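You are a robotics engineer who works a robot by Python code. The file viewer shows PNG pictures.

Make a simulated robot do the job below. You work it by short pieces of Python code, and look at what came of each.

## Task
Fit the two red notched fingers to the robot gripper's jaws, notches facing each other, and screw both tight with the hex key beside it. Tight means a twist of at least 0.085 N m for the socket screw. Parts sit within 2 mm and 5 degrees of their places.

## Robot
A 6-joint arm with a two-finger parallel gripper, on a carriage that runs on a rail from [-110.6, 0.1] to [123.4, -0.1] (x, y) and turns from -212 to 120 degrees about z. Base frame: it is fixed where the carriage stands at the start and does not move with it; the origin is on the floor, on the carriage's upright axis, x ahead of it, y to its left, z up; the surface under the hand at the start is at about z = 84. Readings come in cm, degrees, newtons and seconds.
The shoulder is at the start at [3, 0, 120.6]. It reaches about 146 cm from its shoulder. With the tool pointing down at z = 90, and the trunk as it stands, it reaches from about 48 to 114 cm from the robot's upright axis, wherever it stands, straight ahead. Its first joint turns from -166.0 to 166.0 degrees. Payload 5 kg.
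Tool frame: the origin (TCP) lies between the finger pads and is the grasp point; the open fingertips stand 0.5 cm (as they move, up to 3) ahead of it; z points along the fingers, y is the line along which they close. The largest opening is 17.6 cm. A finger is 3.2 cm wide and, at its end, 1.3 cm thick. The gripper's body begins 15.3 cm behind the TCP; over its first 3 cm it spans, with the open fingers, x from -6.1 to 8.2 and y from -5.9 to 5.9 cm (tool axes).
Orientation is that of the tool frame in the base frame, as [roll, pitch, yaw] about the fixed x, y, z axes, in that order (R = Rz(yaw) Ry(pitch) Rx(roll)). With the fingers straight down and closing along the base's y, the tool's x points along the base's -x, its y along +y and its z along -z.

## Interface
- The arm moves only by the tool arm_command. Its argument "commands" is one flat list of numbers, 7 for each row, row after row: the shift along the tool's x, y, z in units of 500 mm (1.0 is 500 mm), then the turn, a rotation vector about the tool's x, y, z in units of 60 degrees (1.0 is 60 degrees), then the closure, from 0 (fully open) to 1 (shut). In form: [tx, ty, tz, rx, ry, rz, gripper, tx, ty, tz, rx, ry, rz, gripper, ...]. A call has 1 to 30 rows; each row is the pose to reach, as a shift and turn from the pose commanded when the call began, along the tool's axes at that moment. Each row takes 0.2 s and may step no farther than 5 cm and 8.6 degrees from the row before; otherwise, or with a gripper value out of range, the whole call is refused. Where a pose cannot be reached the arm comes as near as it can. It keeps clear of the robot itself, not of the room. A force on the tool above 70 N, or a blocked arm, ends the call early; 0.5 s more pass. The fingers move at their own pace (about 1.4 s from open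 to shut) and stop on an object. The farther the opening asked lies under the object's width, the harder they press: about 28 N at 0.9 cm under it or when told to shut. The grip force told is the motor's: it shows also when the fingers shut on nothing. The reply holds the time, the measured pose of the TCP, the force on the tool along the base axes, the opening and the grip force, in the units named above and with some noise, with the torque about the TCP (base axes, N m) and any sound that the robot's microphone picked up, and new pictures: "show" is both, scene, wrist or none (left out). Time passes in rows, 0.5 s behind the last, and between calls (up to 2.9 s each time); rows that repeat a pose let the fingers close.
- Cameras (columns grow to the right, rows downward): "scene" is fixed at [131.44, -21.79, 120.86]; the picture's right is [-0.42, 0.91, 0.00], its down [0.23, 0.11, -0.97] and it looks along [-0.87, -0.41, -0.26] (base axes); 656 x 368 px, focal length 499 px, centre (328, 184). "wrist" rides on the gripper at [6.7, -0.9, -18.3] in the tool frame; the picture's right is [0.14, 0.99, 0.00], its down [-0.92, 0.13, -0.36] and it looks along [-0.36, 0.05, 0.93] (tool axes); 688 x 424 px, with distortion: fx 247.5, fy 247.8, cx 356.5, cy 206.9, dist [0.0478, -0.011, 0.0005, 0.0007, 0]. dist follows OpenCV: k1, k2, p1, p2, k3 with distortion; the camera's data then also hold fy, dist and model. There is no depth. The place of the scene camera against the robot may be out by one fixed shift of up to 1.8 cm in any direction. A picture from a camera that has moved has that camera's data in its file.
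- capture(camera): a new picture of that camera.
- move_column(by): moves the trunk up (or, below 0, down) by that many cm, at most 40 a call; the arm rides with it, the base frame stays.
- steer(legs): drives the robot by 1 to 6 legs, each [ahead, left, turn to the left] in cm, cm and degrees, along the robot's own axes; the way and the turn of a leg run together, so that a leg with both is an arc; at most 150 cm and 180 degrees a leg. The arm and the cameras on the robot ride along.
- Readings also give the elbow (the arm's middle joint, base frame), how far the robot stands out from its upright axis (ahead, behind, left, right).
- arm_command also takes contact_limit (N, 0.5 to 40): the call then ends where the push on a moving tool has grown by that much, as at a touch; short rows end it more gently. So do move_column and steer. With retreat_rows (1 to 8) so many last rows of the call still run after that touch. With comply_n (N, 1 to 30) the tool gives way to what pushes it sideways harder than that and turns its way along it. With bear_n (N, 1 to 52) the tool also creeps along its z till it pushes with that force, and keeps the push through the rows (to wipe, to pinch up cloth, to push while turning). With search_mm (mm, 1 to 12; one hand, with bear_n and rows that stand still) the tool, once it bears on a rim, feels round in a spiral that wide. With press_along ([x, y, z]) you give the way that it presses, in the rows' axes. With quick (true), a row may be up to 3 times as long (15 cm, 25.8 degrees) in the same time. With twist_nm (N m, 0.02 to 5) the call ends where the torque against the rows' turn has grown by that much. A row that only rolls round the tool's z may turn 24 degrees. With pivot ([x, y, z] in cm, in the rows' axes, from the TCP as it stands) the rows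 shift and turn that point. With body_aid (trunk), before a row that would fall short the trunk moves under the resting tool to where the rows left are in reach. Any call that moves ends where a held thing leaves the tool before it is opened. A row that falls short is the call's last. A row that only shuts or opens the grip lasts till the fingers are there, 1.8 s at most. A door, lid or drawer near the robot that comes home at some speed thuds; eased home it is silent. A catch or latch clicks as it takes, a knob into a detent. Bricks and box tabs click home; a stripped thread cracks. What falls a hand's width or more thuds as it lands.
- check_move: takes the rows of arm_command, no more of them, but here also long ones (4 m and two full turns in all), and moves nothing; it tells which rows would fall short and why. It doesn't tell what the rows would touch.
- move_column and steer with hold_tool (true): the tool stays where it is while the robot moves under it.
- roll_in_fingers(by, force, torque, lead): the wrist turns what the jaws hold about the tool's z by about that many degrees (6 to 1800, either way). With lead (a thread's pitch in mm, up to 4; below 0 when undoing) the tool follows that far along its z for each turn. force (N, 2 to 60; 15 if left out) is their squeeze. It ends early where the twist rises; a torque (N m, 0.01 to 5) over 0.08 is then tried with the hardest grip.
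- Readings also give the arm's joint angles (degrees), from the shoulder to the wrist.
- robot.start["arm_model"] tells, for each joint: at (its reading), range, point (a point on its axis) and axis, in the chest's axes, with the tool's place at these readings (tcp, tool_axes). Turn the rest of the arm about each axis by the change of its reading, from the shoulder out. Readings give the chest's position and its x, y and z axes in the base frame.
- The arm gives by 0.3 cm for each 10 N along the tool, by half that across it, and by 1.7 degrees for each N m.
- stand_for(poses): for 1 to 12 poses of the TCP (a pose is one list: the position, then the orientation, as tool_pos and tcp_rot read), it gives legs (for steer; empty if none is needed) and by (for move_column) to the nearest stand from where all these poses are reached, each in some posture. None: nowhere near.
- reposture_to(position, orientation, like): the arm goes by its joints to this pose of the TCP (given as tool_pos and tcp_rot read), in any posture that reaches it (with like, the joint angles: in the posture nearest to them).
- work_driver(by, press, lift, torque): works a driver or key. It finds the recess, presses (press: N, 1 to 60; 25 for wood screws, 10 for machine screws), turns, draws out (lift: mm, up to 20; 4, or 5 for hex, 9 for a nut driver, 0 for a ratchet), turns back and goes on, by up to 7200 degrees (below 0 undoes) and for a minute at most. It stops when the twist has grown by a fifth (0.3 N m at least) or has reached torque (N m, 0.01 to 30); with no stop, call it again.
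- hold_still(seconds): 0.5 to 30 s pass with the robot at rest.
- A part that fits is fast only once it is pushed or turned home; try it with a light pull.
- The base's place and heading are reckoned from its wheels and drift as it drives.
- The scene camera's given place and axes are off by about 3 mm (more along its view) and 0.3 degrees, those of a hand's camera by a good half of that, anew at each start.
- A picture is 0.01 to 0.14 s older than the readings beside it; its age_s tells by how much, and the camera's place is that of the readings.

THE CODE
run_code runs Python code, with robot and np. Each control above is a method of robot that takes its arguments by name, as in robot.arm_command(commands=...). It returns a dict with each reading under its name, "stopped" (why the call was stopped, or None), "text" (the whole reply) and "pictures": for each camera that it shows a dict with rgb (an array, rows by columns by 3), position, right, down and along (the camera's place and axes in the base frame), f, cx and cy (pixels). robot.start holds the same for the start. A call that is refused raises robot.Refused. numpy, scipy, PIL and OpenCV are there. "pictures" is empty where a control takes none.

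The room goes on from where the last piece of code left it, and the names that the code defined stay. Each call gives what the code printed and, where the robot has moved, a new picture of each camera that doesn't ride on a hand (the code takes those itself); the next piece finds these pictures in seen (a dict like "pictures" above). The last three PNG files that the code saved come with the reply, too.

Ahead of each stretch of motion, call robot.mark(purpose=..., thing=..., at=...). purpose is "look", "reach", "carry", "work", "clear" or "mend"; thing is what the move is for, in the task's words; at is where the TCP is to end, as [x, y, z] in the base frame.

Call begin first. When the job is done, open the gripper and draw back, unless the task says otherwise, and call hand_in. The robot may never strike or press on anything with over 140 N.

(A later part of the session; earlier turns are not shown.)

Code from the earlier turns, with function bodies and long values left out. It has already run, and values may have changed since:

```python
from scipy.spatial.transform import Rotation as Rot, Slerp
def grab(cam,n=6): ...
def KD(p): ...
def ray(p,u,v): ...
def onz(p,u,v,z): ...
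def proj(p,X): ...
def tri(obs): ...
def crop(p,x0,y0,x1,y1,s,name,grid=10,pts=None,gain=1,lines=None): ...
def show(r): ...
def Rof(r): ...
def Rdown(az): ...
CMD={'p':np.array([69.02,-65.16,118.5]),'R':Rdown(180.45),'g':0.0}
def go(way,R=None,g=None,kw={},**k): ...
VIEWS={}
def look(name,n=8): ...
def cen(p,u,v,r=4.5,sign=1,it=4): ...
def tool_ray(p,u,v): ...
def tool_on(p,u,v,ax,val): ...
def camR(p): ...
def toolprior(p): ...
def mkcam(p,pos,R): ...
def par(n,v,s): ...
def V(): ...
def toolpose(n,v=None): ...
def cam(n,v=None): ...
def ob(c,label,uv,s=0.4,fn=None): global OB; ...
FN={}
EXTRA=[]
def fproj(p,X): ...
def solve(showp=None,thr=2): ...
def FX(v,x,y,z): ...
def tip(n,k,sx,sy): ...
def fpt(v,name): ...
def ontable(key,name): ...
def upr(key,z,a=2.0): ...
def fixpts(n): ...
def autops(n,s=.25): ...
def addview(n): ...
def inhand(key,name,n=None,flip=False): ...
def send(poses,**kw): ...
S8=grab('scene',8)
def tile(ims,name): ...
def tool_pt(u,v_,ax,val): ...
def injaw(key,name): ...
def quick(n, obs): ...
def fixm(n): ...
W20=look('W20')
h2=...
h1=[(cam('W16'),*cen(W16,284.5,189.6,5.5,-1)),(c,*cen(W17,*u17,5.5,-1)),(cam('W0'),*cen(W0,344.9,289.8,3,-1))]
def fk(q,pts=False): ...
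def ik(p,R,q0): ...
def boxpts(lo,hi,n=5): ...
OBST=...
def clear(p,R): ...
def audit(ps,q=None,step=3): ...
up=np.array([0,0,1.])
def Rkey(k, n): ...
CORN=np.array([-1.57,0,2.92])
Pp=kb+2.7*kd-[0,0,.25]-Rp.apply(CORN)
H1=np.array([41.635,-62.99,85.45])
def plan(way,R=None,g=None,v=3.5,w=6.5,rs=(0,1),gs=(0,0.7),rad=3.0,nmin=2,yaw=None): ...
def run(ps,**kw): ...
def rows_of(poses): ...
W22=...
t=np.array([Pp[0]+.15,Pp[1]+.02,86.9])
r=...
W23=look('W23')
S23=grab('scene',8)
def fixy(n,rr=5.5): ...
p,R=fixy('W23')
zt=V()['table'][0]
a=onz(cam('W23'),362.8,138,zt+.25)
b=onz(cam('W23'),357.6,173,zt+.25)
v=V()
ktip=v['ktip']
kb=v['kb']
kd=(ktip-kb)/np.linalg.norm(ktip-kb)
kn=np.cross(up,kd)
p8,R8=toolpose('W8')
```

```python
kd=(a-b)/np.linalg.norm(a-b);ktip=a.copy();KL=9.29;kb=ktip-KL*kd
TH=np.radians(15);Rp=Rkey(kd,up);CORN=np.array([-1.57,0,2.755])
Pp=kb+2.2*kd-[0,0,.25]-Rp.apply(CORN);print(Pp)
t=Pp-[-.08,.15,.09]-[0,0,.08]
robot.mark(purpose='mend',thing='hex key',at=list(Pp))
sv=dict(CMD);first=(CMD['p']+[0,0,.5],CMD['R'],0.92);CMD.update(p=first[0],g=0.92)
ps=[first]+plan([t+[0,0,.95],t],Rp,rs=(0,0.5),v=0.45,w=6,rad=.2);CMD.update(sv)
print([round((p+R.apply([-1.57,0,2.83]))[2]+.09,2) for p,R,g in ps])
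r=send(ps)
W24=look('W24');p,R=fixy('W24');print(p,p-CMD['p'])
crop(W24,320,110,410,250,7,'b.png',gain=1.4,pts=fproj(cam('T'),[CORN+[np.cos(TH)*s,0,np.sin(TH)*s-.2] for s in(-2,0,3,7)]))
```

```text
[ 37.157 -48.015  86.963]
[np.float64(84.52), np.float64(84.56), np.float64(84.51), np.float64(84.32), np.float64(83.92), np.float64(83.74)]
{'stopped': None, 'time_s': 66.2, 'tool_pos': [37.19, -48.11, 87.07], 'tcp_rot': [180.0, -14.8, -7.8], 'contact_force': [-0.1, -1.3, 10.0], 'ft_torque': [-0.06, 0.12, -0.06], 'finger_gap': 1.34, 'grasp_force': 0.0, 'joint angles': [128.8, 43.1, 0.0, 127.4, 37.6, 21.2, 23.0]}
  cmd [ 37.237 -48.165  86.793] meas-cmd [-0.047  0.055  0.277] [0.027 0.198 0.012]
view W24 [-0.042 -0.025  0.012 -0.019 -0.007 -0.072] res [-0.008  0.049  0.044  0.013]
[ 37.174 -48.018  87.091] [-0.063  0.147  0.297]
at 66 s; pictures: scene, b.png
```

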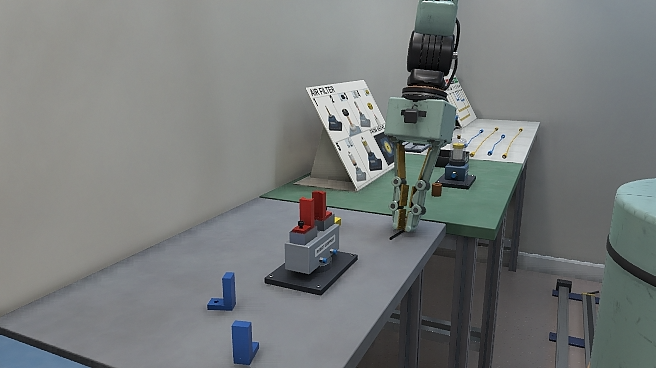

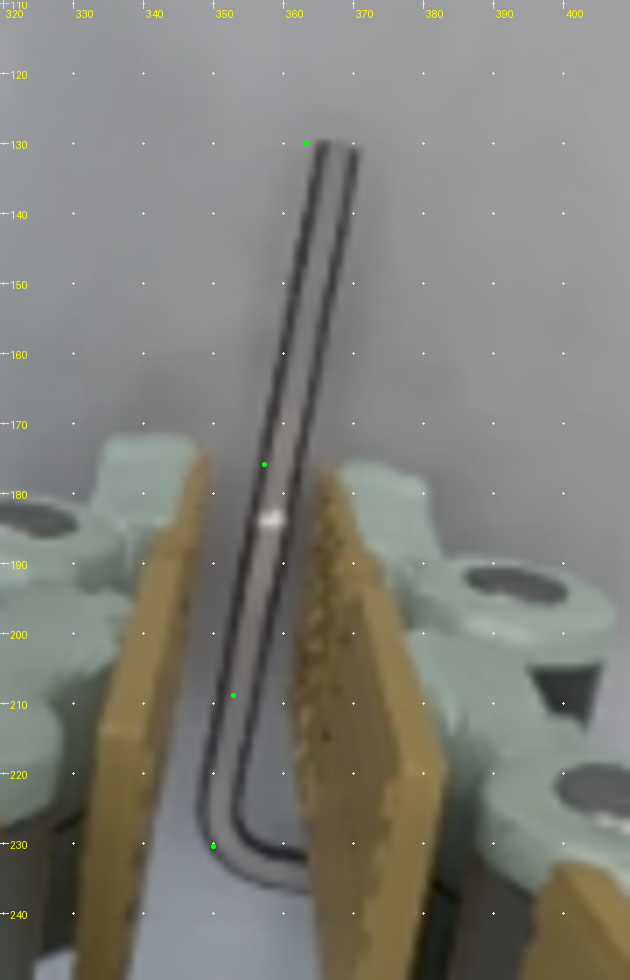

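```python
a=onz(cam('W24'),368,130,zt+.25);b=onz(cam('W24'),351.3,221,zt+.25)
kd2=(a-b)/np.linalg.norm(a-b);print(a,b,np.degrees(np.arctan2(kd2[1],kd2[0])))
kn=np.cross(up,kd2);off=np.dot(b-(p+R.apply(CORN)),kn);print(off)
Rp=Rkey(kd2,up);t=CMD['p']+CMD['R'].apply(CORN)+off*kn-Rp.apply(CORN)+[0,0,.09]
robot.mark(purpose='mend',thing='hex key',at=list(t))
r=send([(t,Rp,0.92),(t,Rp,0.99)])
W25=look('W25');p,R=fixy('W25');print(p,p-CMD['p']);S25=grab('scene',8)
crop(W25,320,110,410,250,7,'b.png',gain=1.4,pts=fproj(cam('T'),[CORN+[np.cos(TH)*s,0,np.sin(TH)*s-.26] for s in(-2,0,3,7)]))
crop(S25,370,190,440,250,12,'c.png')
```

```text
[ 43.262 -49.29   84.146] [ 35.189 -47.752  84.146] -10.785747750833135
-0.06818931558320014
{'stopped': None, 'time_s': 71.5, 'tool_pos': [37.12, -48.09, 86.91], 'tcp_rot': [-180.0, -14.8, -10.9], 'contact_force': [0.1, -0.5, 4.2], 'ft_torque': [-0.01, 0.05, 0.01], 'finger_gap': 0.64, 'grasp_force': 8.1, 'joint angles': [129.0, 43.1, 0.0, 127.6, 39.4, 20.8, 23.9]}
  cmd [ 37.218 -48.273  86.883] meas-cmd [-0.098  0.183  0.027] [ 0.038  0.196 -0.114]
view W25 [ 0.024 -0.076  0.061 -0.084 -0.039 -0.015] res [ 0.047 -0.013  0.058 -0.015]
[ 37.089 -48.137  86.962] [-0.128  0.135  0.079]
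at 72 s; pictures: scene, b.png, c.png
```

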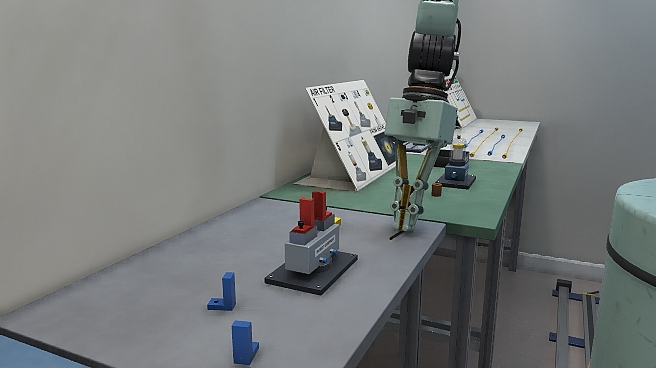

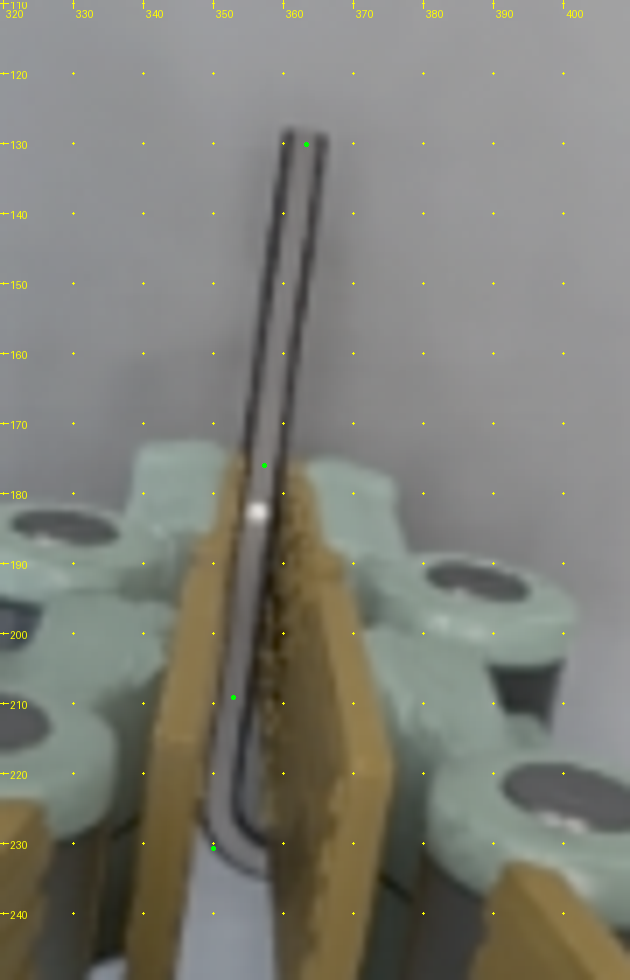

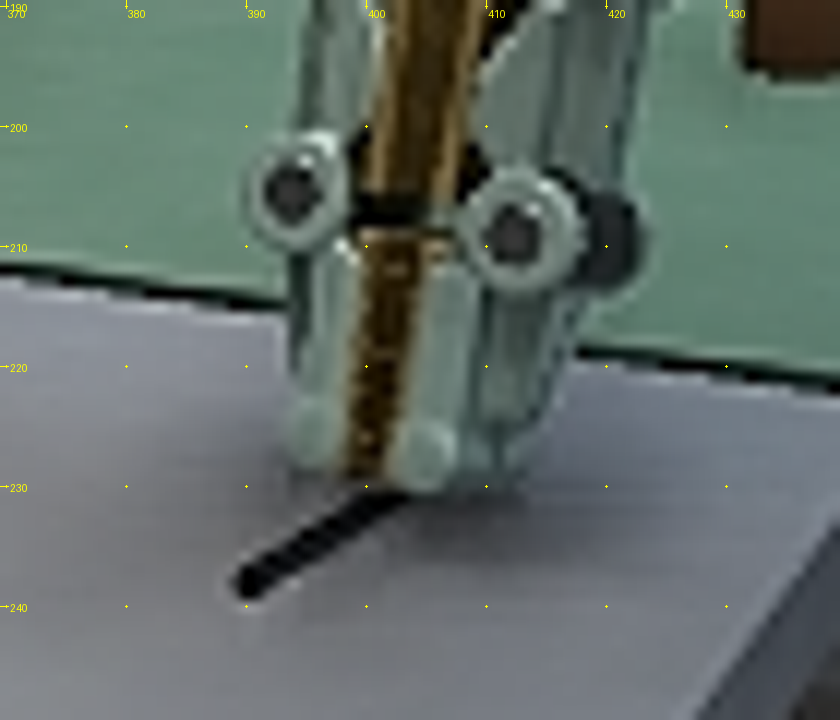

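```python
KEYHOME=dict(CMD);KEYHOME_true=toolpose('W25')
robot.mark(purpose='carry',thing='hex key',at=list(CMD['p']+[0,0,2]))
p0=CMD['p'].copy()
r=send([(p0+[0,0,h],CMD['R'],.99) for h in(.12,.3,.8,1.5,2)])
W26=look('W26');S26=grab('scene',8)
crop(W26,320,110,410,250,7,'b.png',gain=1.4,pts=fproj(cam('T'),[CORN+[np.cos(TH)*s,0,np.sin(TH)*s-.26] for s in(-2,0,3,7)]))
crop(S26,370,190,440,250,12,'c.png')
```

```text
{'stopped': None, 'time_s': 73.0, 'tool_pos': [37.18, -48.31, 88.96], 'tcp_rot': [-179.8, -15.0, -10.9], 'contact_force': [-0.8, -0.5, -0.6], 'ft_torque': [0.02, -0.03, 0.02], 'finger_gap': 0.64, 'grasp_force': 8.7, 'joint angles': [129.0, 41.3, 0.0, 127.6, 36.6, 22.5, 27.1]}
  cmd [ 37.218 -48.273  88.883] meas-cmd [-0.038 -0.037  0.077] [ 0.19  -0.036 -0.062]
at 73 s; pictures: scene, b.png, c.png
```

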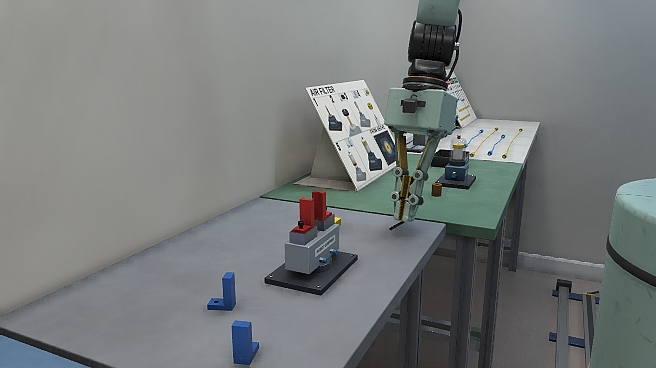

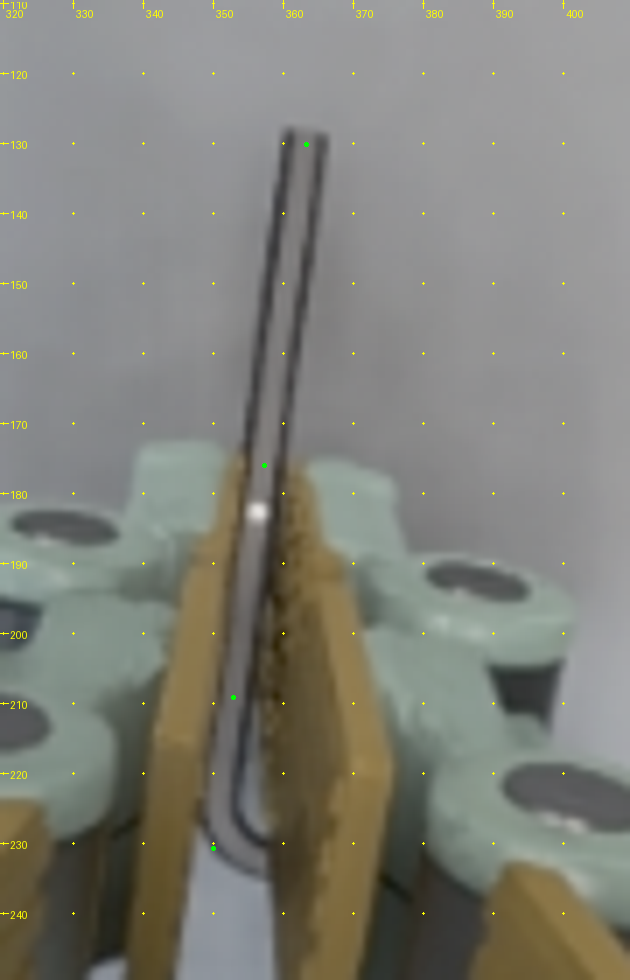

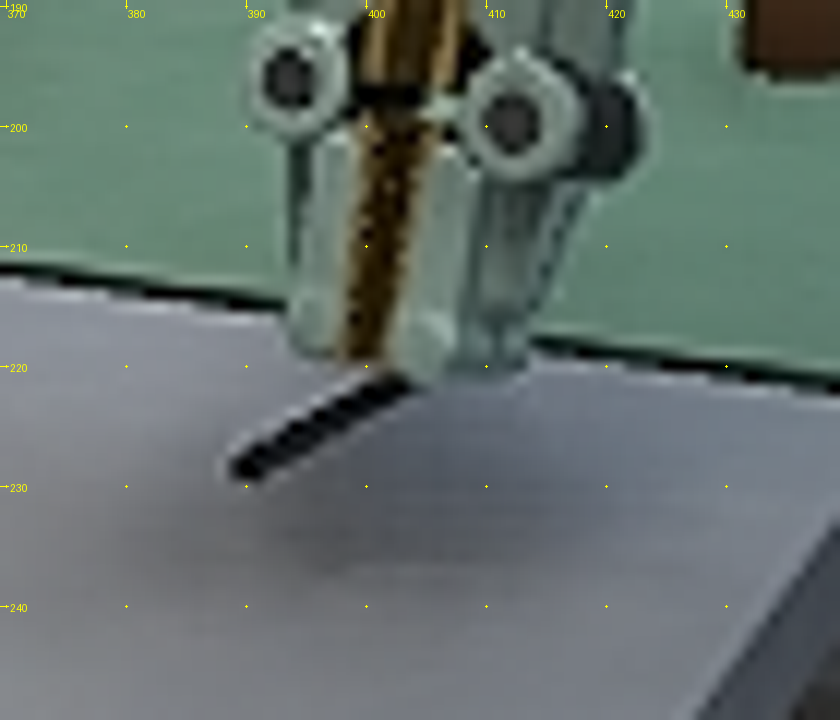

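```python
p,R=toolpose('W25')
tipT=R.inv().apply(onz(cam('W25'),363.6,128.3,zt+.25)-p);bT=R.inv().apply(onz(cam('W25'),351.1,222,zt+.25)-p)
kT=(tipT-bT)/np.linalg.norm(tipT-bT);print(tipT,bT,kT)
HAND=np.r_[boxpts([-6.1,-5.9,-25],[4.5,5.9,-15.3]),boxpts([5,-2.5,-21],[8.8,1,-17.6]),boxpts([-2,-3.5,-15],[2,3.5,-0.5]),boxpts([-6.5,-6.5,-40],[6.5,6.5,-27])]
OBST['bench']=([-100,-90,80],[150,-37,84]);OBST['blue']=([77,-65,84],[81,-60,89]);OBST['plate']=([54.9,-61.6,84],[70,-51.5,85.1])
H1=V()['H1'];az=np.radians(-21)
Ri=Rkey(-up,np.array([np.cos(az),np.sin(az),0]));Ri=Rot.align_vectors([-up],[Ri.apply(kT)])[0]*Ri
Ph=H1+[0,0,.6]-Ri.apply(tipT);print(Ph)
ps2=plan([CMD['p']+[0,0,7],Ph+[0,0,3.5],Ph],Ri,None,rs=(0.08,0.9),w=6.5,v=2.5,rad=4);q=audit(ps2)
print('tip',[float(round((p+R.apply(tipT))[2],1)) for p,R,g in ps2])
q=audit([(Ph-[0,0,2.1],Ri,1)],q);print(fk(q,True)[2])
print(robot.check_move(commands=rows_of(ps2+[(Ph-[0,0,2.1],Ri,.99)]))['text'])
```

```text
[5.342 0.002 4.336] [-2.723 -0.     2.19 ] [0.966 0.    0.257]
[ 44.3   -63.989  92.328]
0 [ 37.2 -48.3  89.4] [129.  41.   0. 128.  37.  23.  27.]
3 [ 37.4 -48.8  94.5] [124.  35.   0. 129.  16.  20.  53.]
6 [ 38.7 -51.5  95.9] [111.  34.   0. 129. -36.  21. 117.]
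9 [ 40.1 -54.6  95.9] [100.  39.   0. 126. -57.  37. 149.]
12 [ 41.5 -57.7  95.9] [ 91.  46.   0. 119. -60.  55. 161.]
15 [ 42.9 -60.9  95.8] [ 86.  56.   0. 110. -60.  74. 166.]
18 [ 44.3 -64.   92.8] [ 84.  63.   0. 102. -60.  82. 167.]
19 [ 44.3 -64.   92.3] [ 84.  64.   0. 102. -60.  82. 167.]
20 rows; clearances {'fixture': 2.4, 'wall': 5.1, 'bench': 4.4, 'sign': 13.1, 'filter': 10.1, 'blue': 6.4, 'plate': 7.3}
tip [86.6, 88.0, 89.9, 90.8, 91.0, 90.8, 90.5, 90.1, 89.7, 89.4, 89.2, 89.0, 89.0, 89.0, 89.1, 89.2, 89.2, 88.0, 86.5, 86.1]
0 [ 44.3 -64.   90.2] [ 84.  65.   0. 101. -60.  81. 168.]
1 rows; clearances {'fixture': 5.0, 'wall': 5.1, 'bench': 2.3, 'sign': 22.0, 'filter': 26.7, 'blue': 5.1, 'plate': 5.4}
[[ 65.8     0.062 102.73 ]
 [ 65.8     0.062 120.53 ]
 [ 67.792 -17.534 128.663]
 [ 72.639 -60.455 143.561]
 [ 73.517 -68.238 129.944]
 [ 74.338 -75.52   98.81 ]
 [ 68.025 -73.098  97.   ]]
every row is in reach
at 73 s; pictures: scene
```

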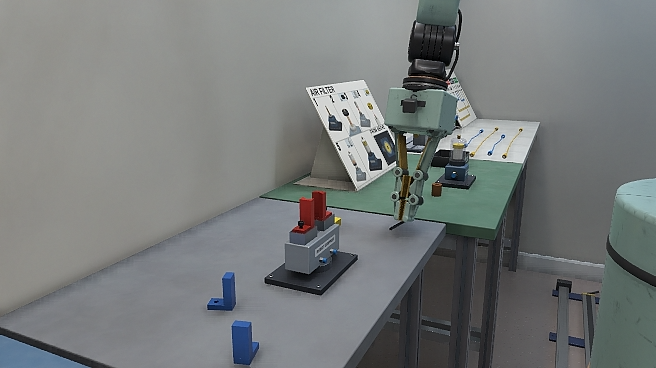

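```python
ps2=plan([CMD['p']+[0,-1,7],[40,-62,97],Ph+[0,0,3],Ph],Ri,None,rs=(0.12,0.94),w=6.5,v=2.6,rad=4);q=audit(ps2)
print('tip',[float(round((p+R.apply(tipT))[2],1)) for p,R,g in ps2])
cl=min(clear(p,R)['fixture'] for p,R,g in ps2);txt=robot.check_move(commands=rows_of(ps2))['text'];print(txt)
if cl>4 and txt.startswith('every'):
    robot.mark(purpose='carry',thing='hex key',at=list(Ph-[0,0,2]))
    r=run(ps2)
    W27=look('W27');S27=grab('scene',8)
    pts=list(fproj(cam('W27'),[V()['H1'],V()['H2']]))+list(fproj(cam('T'),[tipT,bT]))
    crop(W27,0,0,688,424,2,'a.png',grid=50,pts=pts)
    crop(W27,325,85,405,165,12,'b.png',gain=1.2,pts=pts)
```

```text
0 [ 37.2 -48.3  89.4] [129.  41.   0. 128.  36.  23.  27.]
3 [ 37.4 -49.9  94.9] [125.  35.   0. 127.  20.  23.  48.]
6 [ 38.1 -53.1  96.2] [113.  34.   0. 127. -27.  22. 107.]
9 [ 38.8 -56.6  96.5] [102.  38.   0. 123. -53.  36. 142.]
12 [ 39.7 -59.9  96.8] [ 93.  45.   0. 117. -59.  54. 156.]
15 [ 41.7 -62.7  96.3] [ 87.  55.   0. 109. -61.  72. 163.]
18 [ 44.3 -64.   92.8] [ 84.  63.   0. 102. -60.  82. 167.]
19 [ 44.3 -64.   92.3] [ 84.  64.   0. 102. -60.  82. 167.]
20 rows; clearances {'fixture': 4.5, 'wall': 5.1, 'bench': 4.4, 'sign': 12.7, 'filter': 10.1, 'blue': 6.4, 'plate': 7.3}
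tip [86.6, 88.1, 90.3, 91.4, 91.5, 91.4, 91.1, 90.7, 90.4, 90.2, 90.0, 90.0, 89.9, 89.9, 89.8, 89.7, 89.3, 88.0, 86.6, 86.1]
every row is in reach
{'stopped': None, 'time_s': 77.4, 'tool_pos': [44.22, -63.88, 92.35], 'tcp_rot': [179.5, 75.3, -21.6], 'contact_force': [0.4, -0.5, -0.8], 'ft_torque': [0.05, 0.02, -0.03], 'finger_gap': 0.64, 'grasp_force': 8.1, 'joint angles': [84.1, 63.7, 0.0, 102.3, -60.1, 82.0, 167.6]}
  cmd [ 44.3   -63.989  92.328] meas-cmd [-0.08   0.109  0.022] [-0.059  0.242 -0.117]
at 77 s; pictures: scene, a.png, b.png
```

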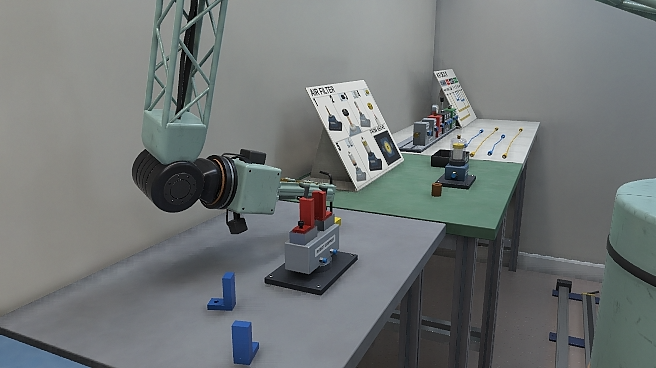

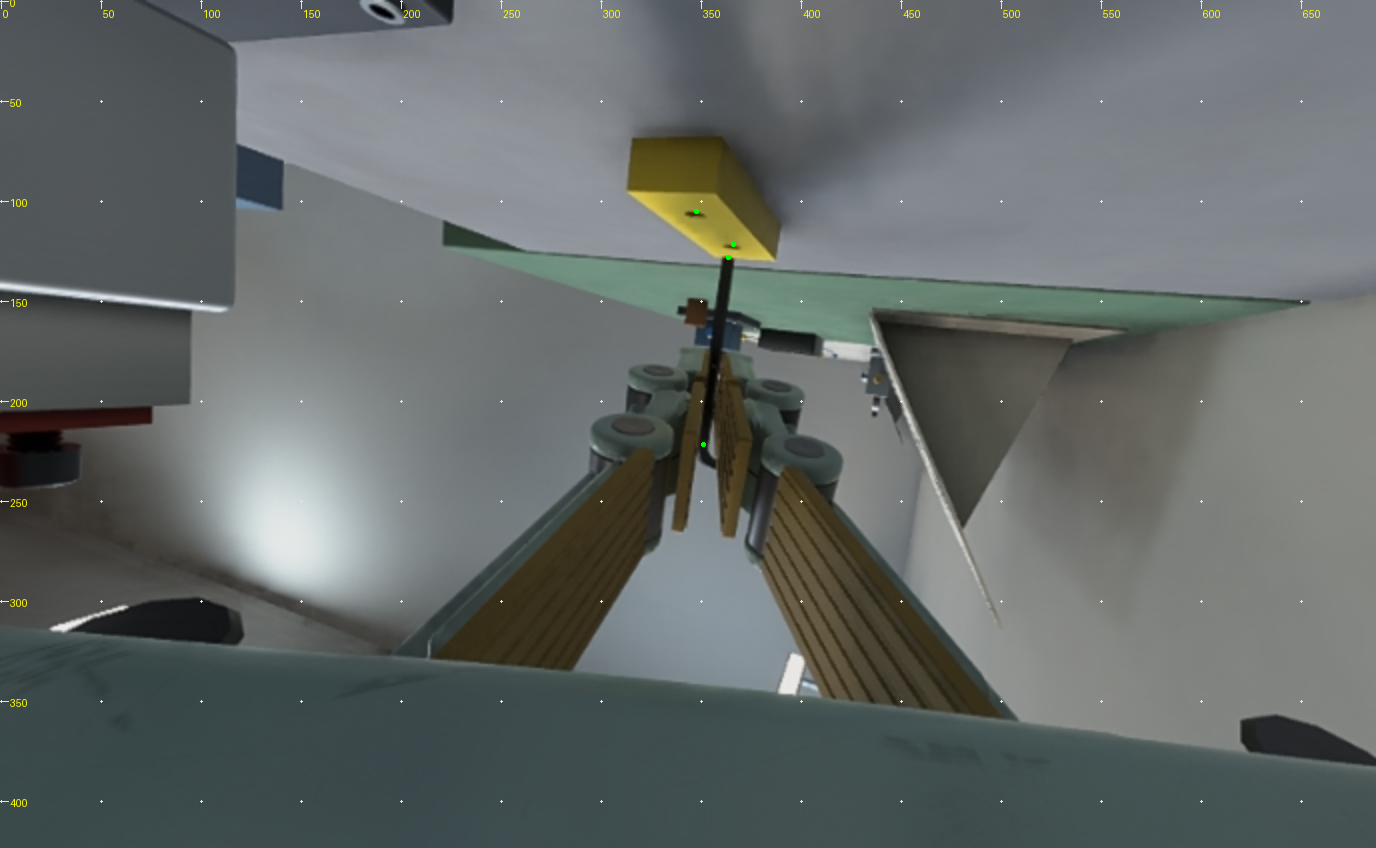

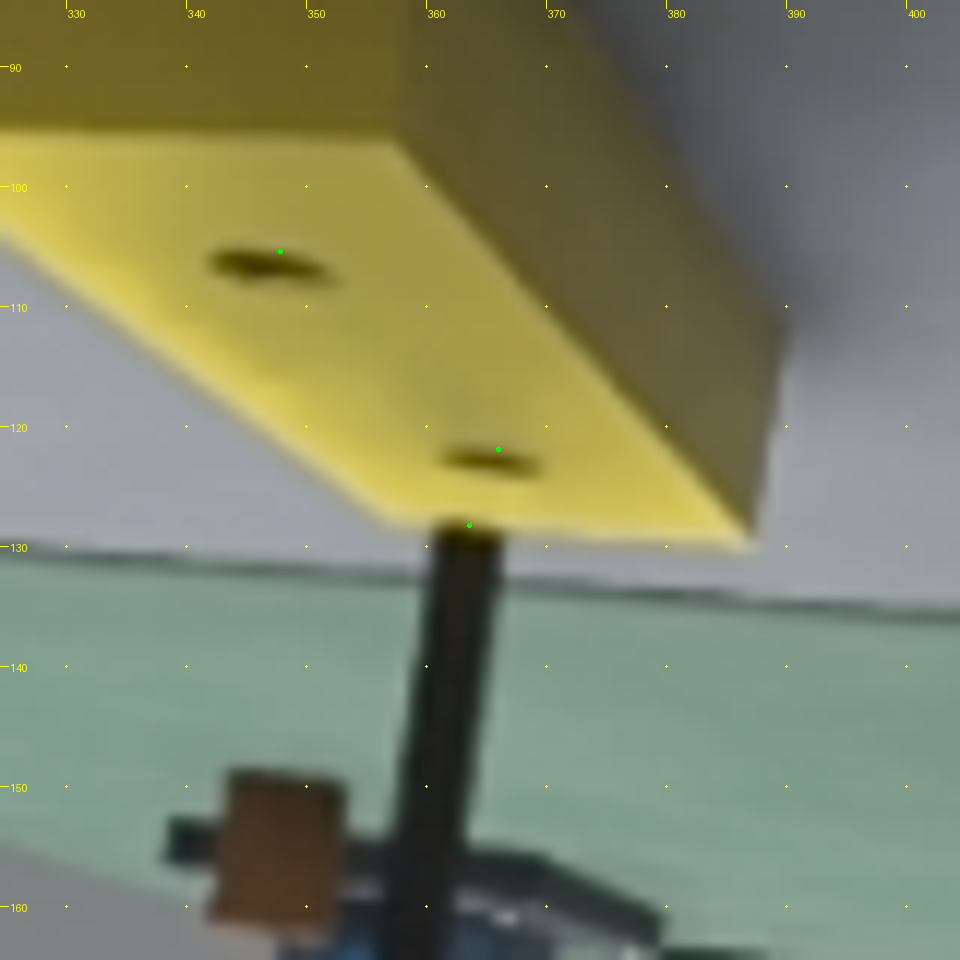

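```python
crop(W27,305,60,400,140,12,'a.png',gain=1.2)
p,R=toolpose('W27');print('tip',p+R.apply(tipT),'dir',R.apply(kT))
crop(S27,310,160,355,230,14,'b.png',pts=fproj(cam('S'),[p+R.apply(tipT-kT*s) for s in(0,2,4,6,8,9.29)]))
```

```text
tip [ 41.574 -62.801  85.968] dir [-0.003 -0.001 -1.   ]
at 77 s; pictures: a.png, b.png
```

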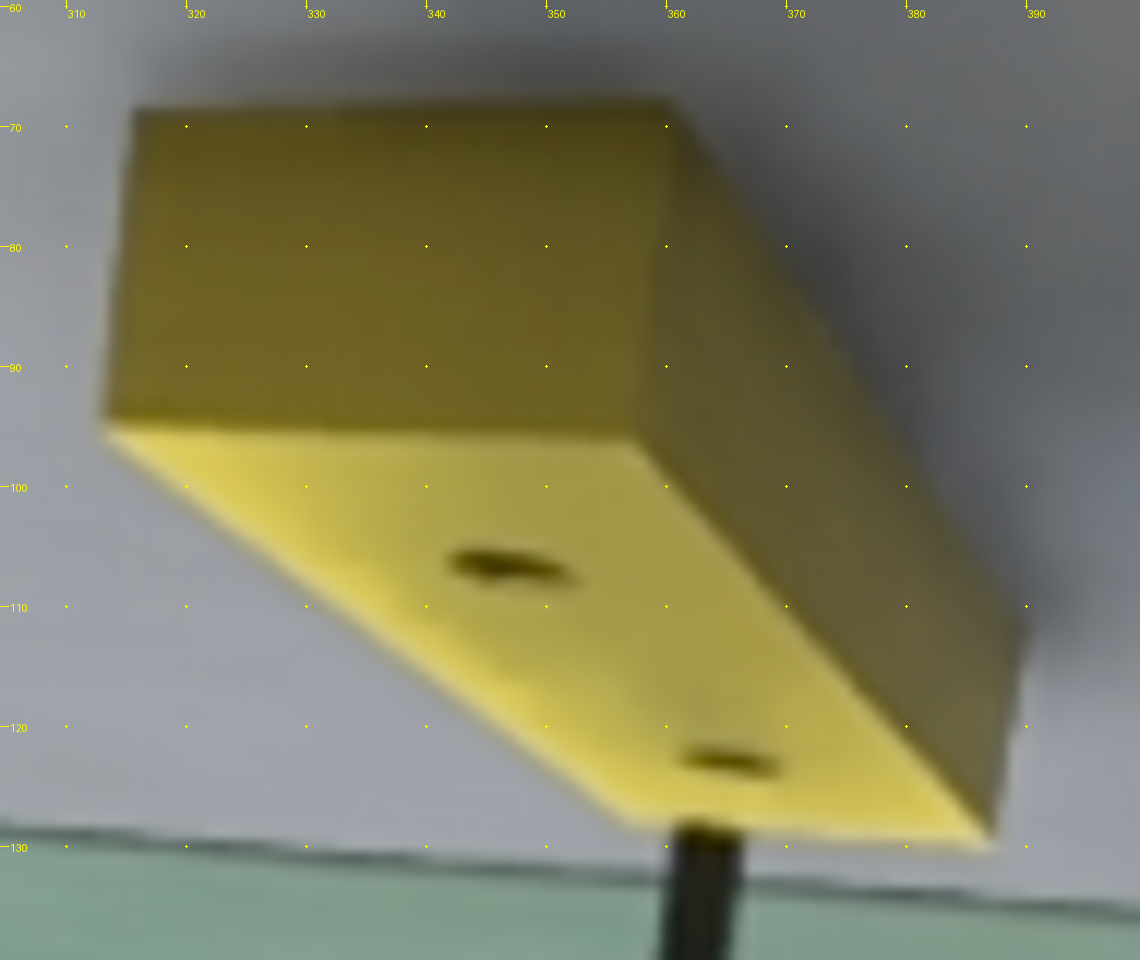

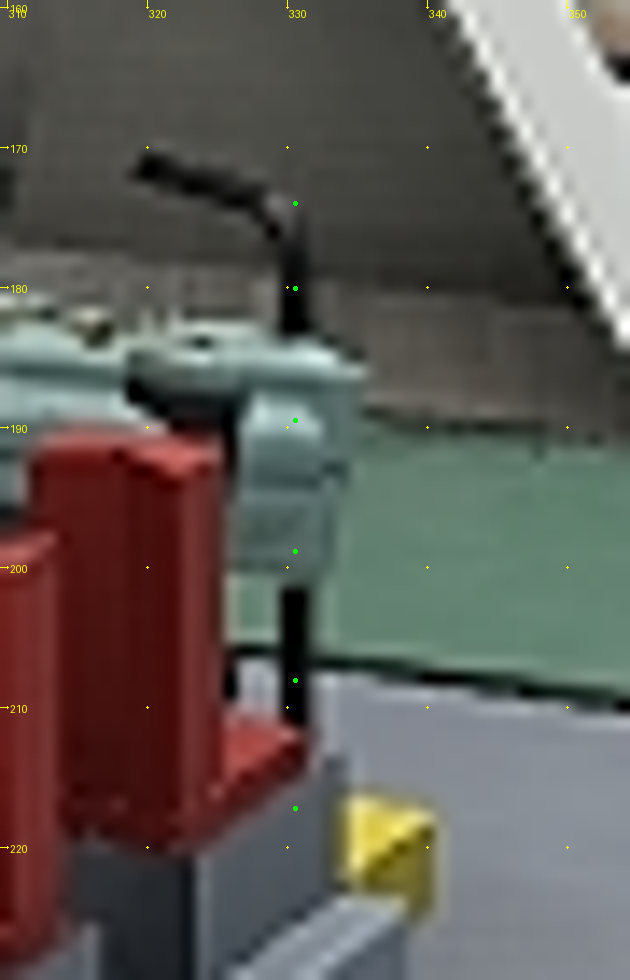

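```python
addview('W27');par('blk',[4.4,1.55],1)
def BK(v,sx,sy,top=True):
    c=(v['H1']+v['H2'])/2;e=v['H2']-v['H1'];e=np.array([e[0],e[1],0])/np.hypot(e[0],e[1]);q=c+sx*v['blk'][0]*e+sy*v['blk'][1]*np.array([-e[1],e[0],0])
    if not top:q[2]=v['table'][0]
    return q
def obk(n,sx,sy,top,uv,s=.45): ob(n,f'bk{sx}{sy}{top}',uv,s,lambda v:BK(v,sx,sy,top))
for a_ in[(1,1,1,(312.7,95)),(1,-1,1,(357.3,96.1)),(-1,-1,1,(387.5,130.1)),(-1,1,1,(357.2,128.4)),(1,1,0,(315.7,68.4)),(1,-1,0,(360.6,67.6))]: obk('W27',*a_)
ob('W27','H1',(365.3,123),.3);ob('W27','H2',(347.2,106.7),.3)
for a_ in[(1,1,1,(490.2,89.6)),(1,-1,1,(520.8,90.4)),(-1,-1,1,(524.7,179.7)),(-1,1,1,(493.2,179))]: obk('W22',*a_)
obk('W17',-1,-1,1,(259.1,168.1));obk('W17',-1,1,1,(295.2,173.3));obk('W16',-1,-1,1,(268.4,164.5));obk('W16',-1,1,1,(301.5,169.4))
obk('W20',1,1,1,(322,77));obk('W20',1,-1,1,(292.8,72.3))
solve(['H1','H2','blk','v_W27','m_p','m_r','table'])
p,R=fixy('W25');zt=V()['table'][0]
tipT=R.inv().apply(onz(cam('W25'),363.6,128.3,zt+.25)-p);bT=R.inv().apply(onz(cam('W25'),351.1,222,zt+.25)-p);print(tipT,bT)
p,R=toolpose('W27');print('tip',p+R.apply(tipT),'dir',R.apply(kT),'hole',V()['H1'])
```

```text
m_p [ 0.071  0.012 -0.121] +- [0.028 0.028 0.046]
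m_r [-0.07  -0.098  0.057] +- [0.058 0.058 0.06 ]
table [83.951] +- [0.045]
H1 [ 41.653 -62.961  85.525] +- [0.033 0.029 0.047]
H2 [ 46.057 -62.971  85.52 ] +- [0.031 0.028 0.046]
v_W27 [ 0.032 -0.033 -0.007 -0.027 -0.006  0.011] +- [0.053 0.039 0.047 0.122 0.112 0.119]
blk [4.422 1.507] +- [0.016 0.01 ]
  res S Bul2 [-1.101  0.054]
chi2 174.1782264148032 n 512
view W25 [ 0.02  -0.072  0.061 -0.082 -0.038 -0.017] res [ 0.048  0.011  0.051 -0.032]
[5.351 0.005 4.281] [-2.712  0.001  2.135]
tip [ 41.657 -62.861  85.965] dir [-0.003 -0.002 -1.   ] hole [ 41.653 -62.961  85.525]
at 77 s; pictures: none, as the robot has not moved
```

```python
robot.mark(purpose='carry',thing='hex key',at=list(CMD['p']+[0,-.1,-1.8]))
p0=CMD['p'].copy()
r=send([(p0+[0,-.06,-.12],CMD['R'],.99),(p0+[0,-.09,-.26],CMD['R'],.99)])
W28=look('W28')
pts=list(fproj(cam('T'),[tipT,tipT+kT*.2]))
crop(W28,335,95,395,145,16,'b.png',gain=1.2,pts=pts)
p,R=toolpose('W28');print('tip',p+R.apply(tipT))
```

```text
{'stopped': None, 'time_s': 78.2, 'tool_pos': [44.16, -63.99, 92.12], 'tcp_rot': [179.7, 75.1, -21.6], 'contact_force': [-0.5, -0.1, -1.3], 'ft_torque': [-0.01, -0.02, 0.03], 'finger_gap': 0.64, 'grasp_force': 8.4, 'joint angles': [84.1, 63.8, 0.0, 102.2, -60.0, 81.8, 167.6]}
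  cmd [ 44.3   -64.079  92.068] meas-cmd [-0.14   0.089  0.052] [-0.085  0.037 -0.31 ]
tip [ 41.657 -62.886  85.731]
at 78 s; pictures: scene, b.png
```

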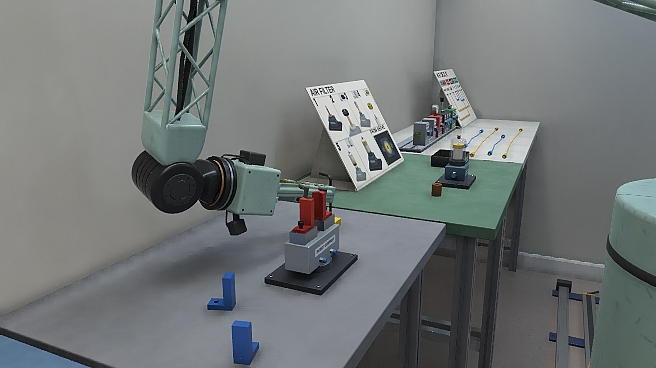

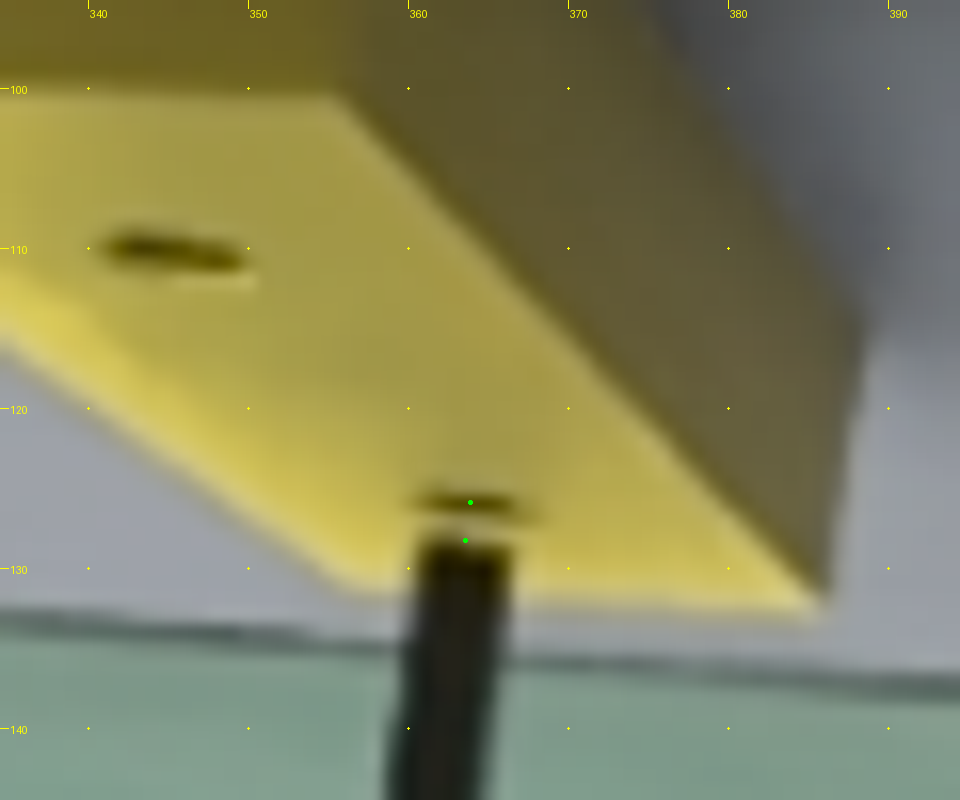

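```python
r=go([CMD['p']+[0,-.01,-1.8]],v=0.25,kw=dict(contact_limit=2.5))
W29=look('W29');S29=grab('scene',8)
crop(W29,320,100,410,250,7,'b.png',gain=1.3,pts=fproj(cam('T'),[tipT,bT]))
p,R=toolpose('W29');print('tip',p+R.apply(tipT))
crop(S29,310,160,355,230,14,'a.png',pts=fproj(cam('S'),[p+R.apply(tipT-kT*s) for s in(0,2,4,6,8,9.29)]))
```

```text
{'stopped': "stopped in row 8: the force on the tool changed by as much as was asked; the commanded pose now lies on the row's line, as far along as the tool got", 'time_s': 80.2, 'tool_pos': [44.09, -64.03, 91.06], 'tcp_rot': [179.7, 75.0, -21.5], 'contact_force': [-0.2, -0.2, -0.6], 'ft_torque': [-0.01, -0.02, 0.01], 'finger_gap': 0.64, 'grasp_force': 7.5, 'joint angles': [84.2, 64.7, 0.0, 101.8, -60.2, 81.6, 168.0]}
  cmd [ 44.3   -64.084  91.06 ] meas-cmd [-0.21   0.054 -0.   ] [-0.121 -0.056 -0.21 ]
time_s: 80.2
tool_pos: [44.09, -64.03, 91.06]
tcp_rot: [179.7, 75.0, -21.5]
contact_force: [-0.2, -0.2, -0.6]
ft_torque: [-0.01, -0.02, 0.01]
finger_gap: 0.64
grasp_force: 7.5
joint angles: [84.2, 64.7, 0.0, 101.8, -60.2, 81.6, 168.0]
elbow: [72.35, -60.0, 144.38]
joints allow a turn about the tool's z of: [0.0, -340.0]
trunk travel left (down, up): [-17.3, 17.7]
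robot x, y, heading: [62.73, -0.37, 0.5]
stands out: [83.6, 196.6, 33.0, 82.2]
chest position: [62.79, 0.05, 120.51]
chest axes: [[1.0, 0.0074, 0.0], [-0.0074, 1.0, -0.0001], [0.0, 0.0001, 1.0]]
stopped in row 8: the force on the tool changed by as much as was asked; the commanded pose now lies on the row's line, as far along as the tool got
tip [ 41.619 -62.972  84.674]
at 80 s; pictures: scene, b.png, a.png
```

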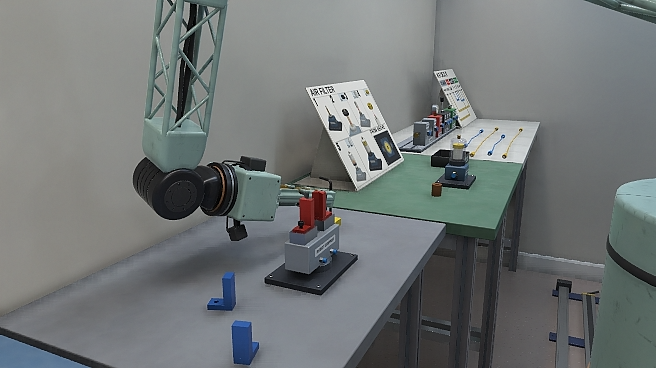

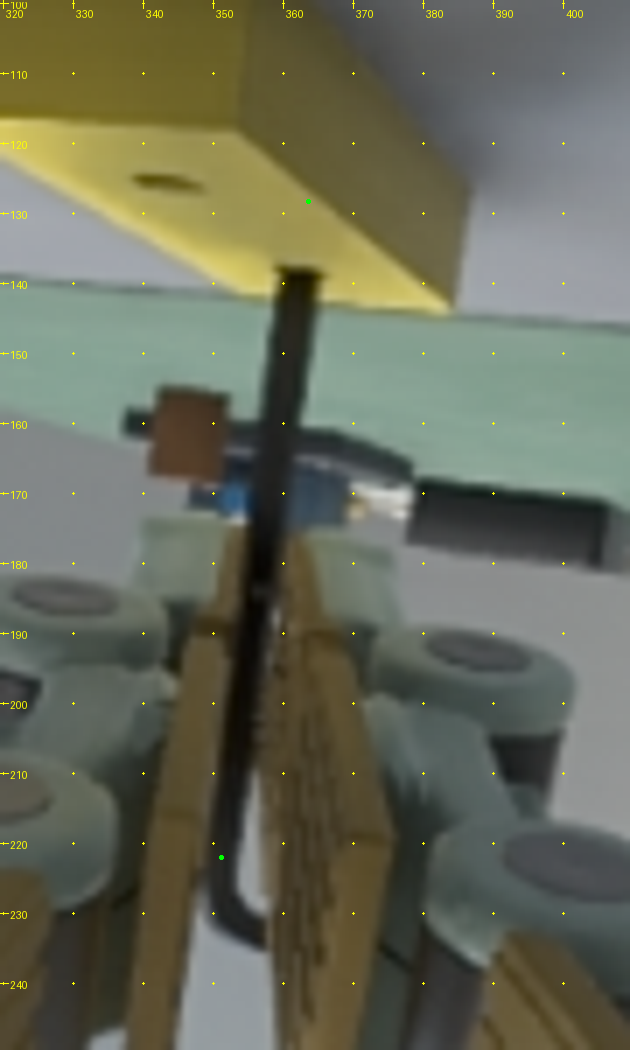

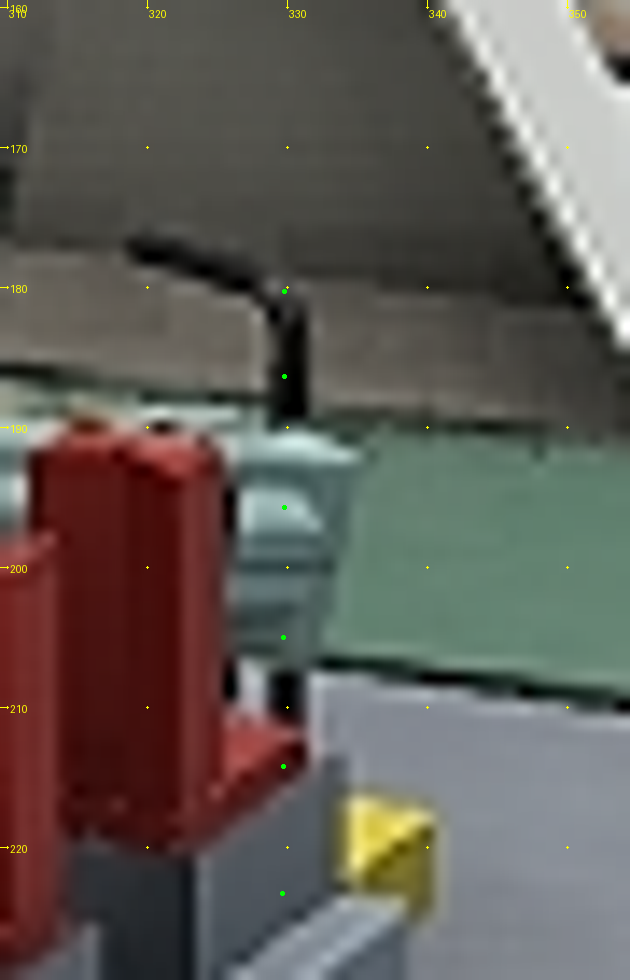

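```python
KEYSTAND=dict(CMD)
robot.mark(purpose='clear',thing='hex key',at=list(CMD['p']))
r=send([(CMD['p'],CMD['R'],.92),(CMD['p'],CMD['R'],.86),(CMD['p'],CMD['R'],.78)])
W30=look('W30');S30=grab('scene',8)
crop(W30,310,100,420,250,7,'b.png',gain=1.3)
crop(S30,300,160,355,230,14,'a.png')
```

```text
{'stopped': None, 'time_s': 81.7, 'tool_pos': [44.1, -64.07, 91.08], 'tcp_rot': [179.7, 75.0, -21.6], 'contact_force': [-0.5, 0.1, 1.3], 'ft_torque': [0.01, -0.01, 0.01], 'finger_gap': 3.86, 'grasp_force': 0.1, 'joint angles': [84.2, 64.7, 0.0, 101.6, -60.1, 81.6, 167.9]}
  cmd [ 44.3   -64.084  91.06 ] meas-cmd [-0.2    0.014  0.02 ] [-0.121 -0.056 -0.31 ]
at 82 s; pictures: scene, b.png, a.png
```

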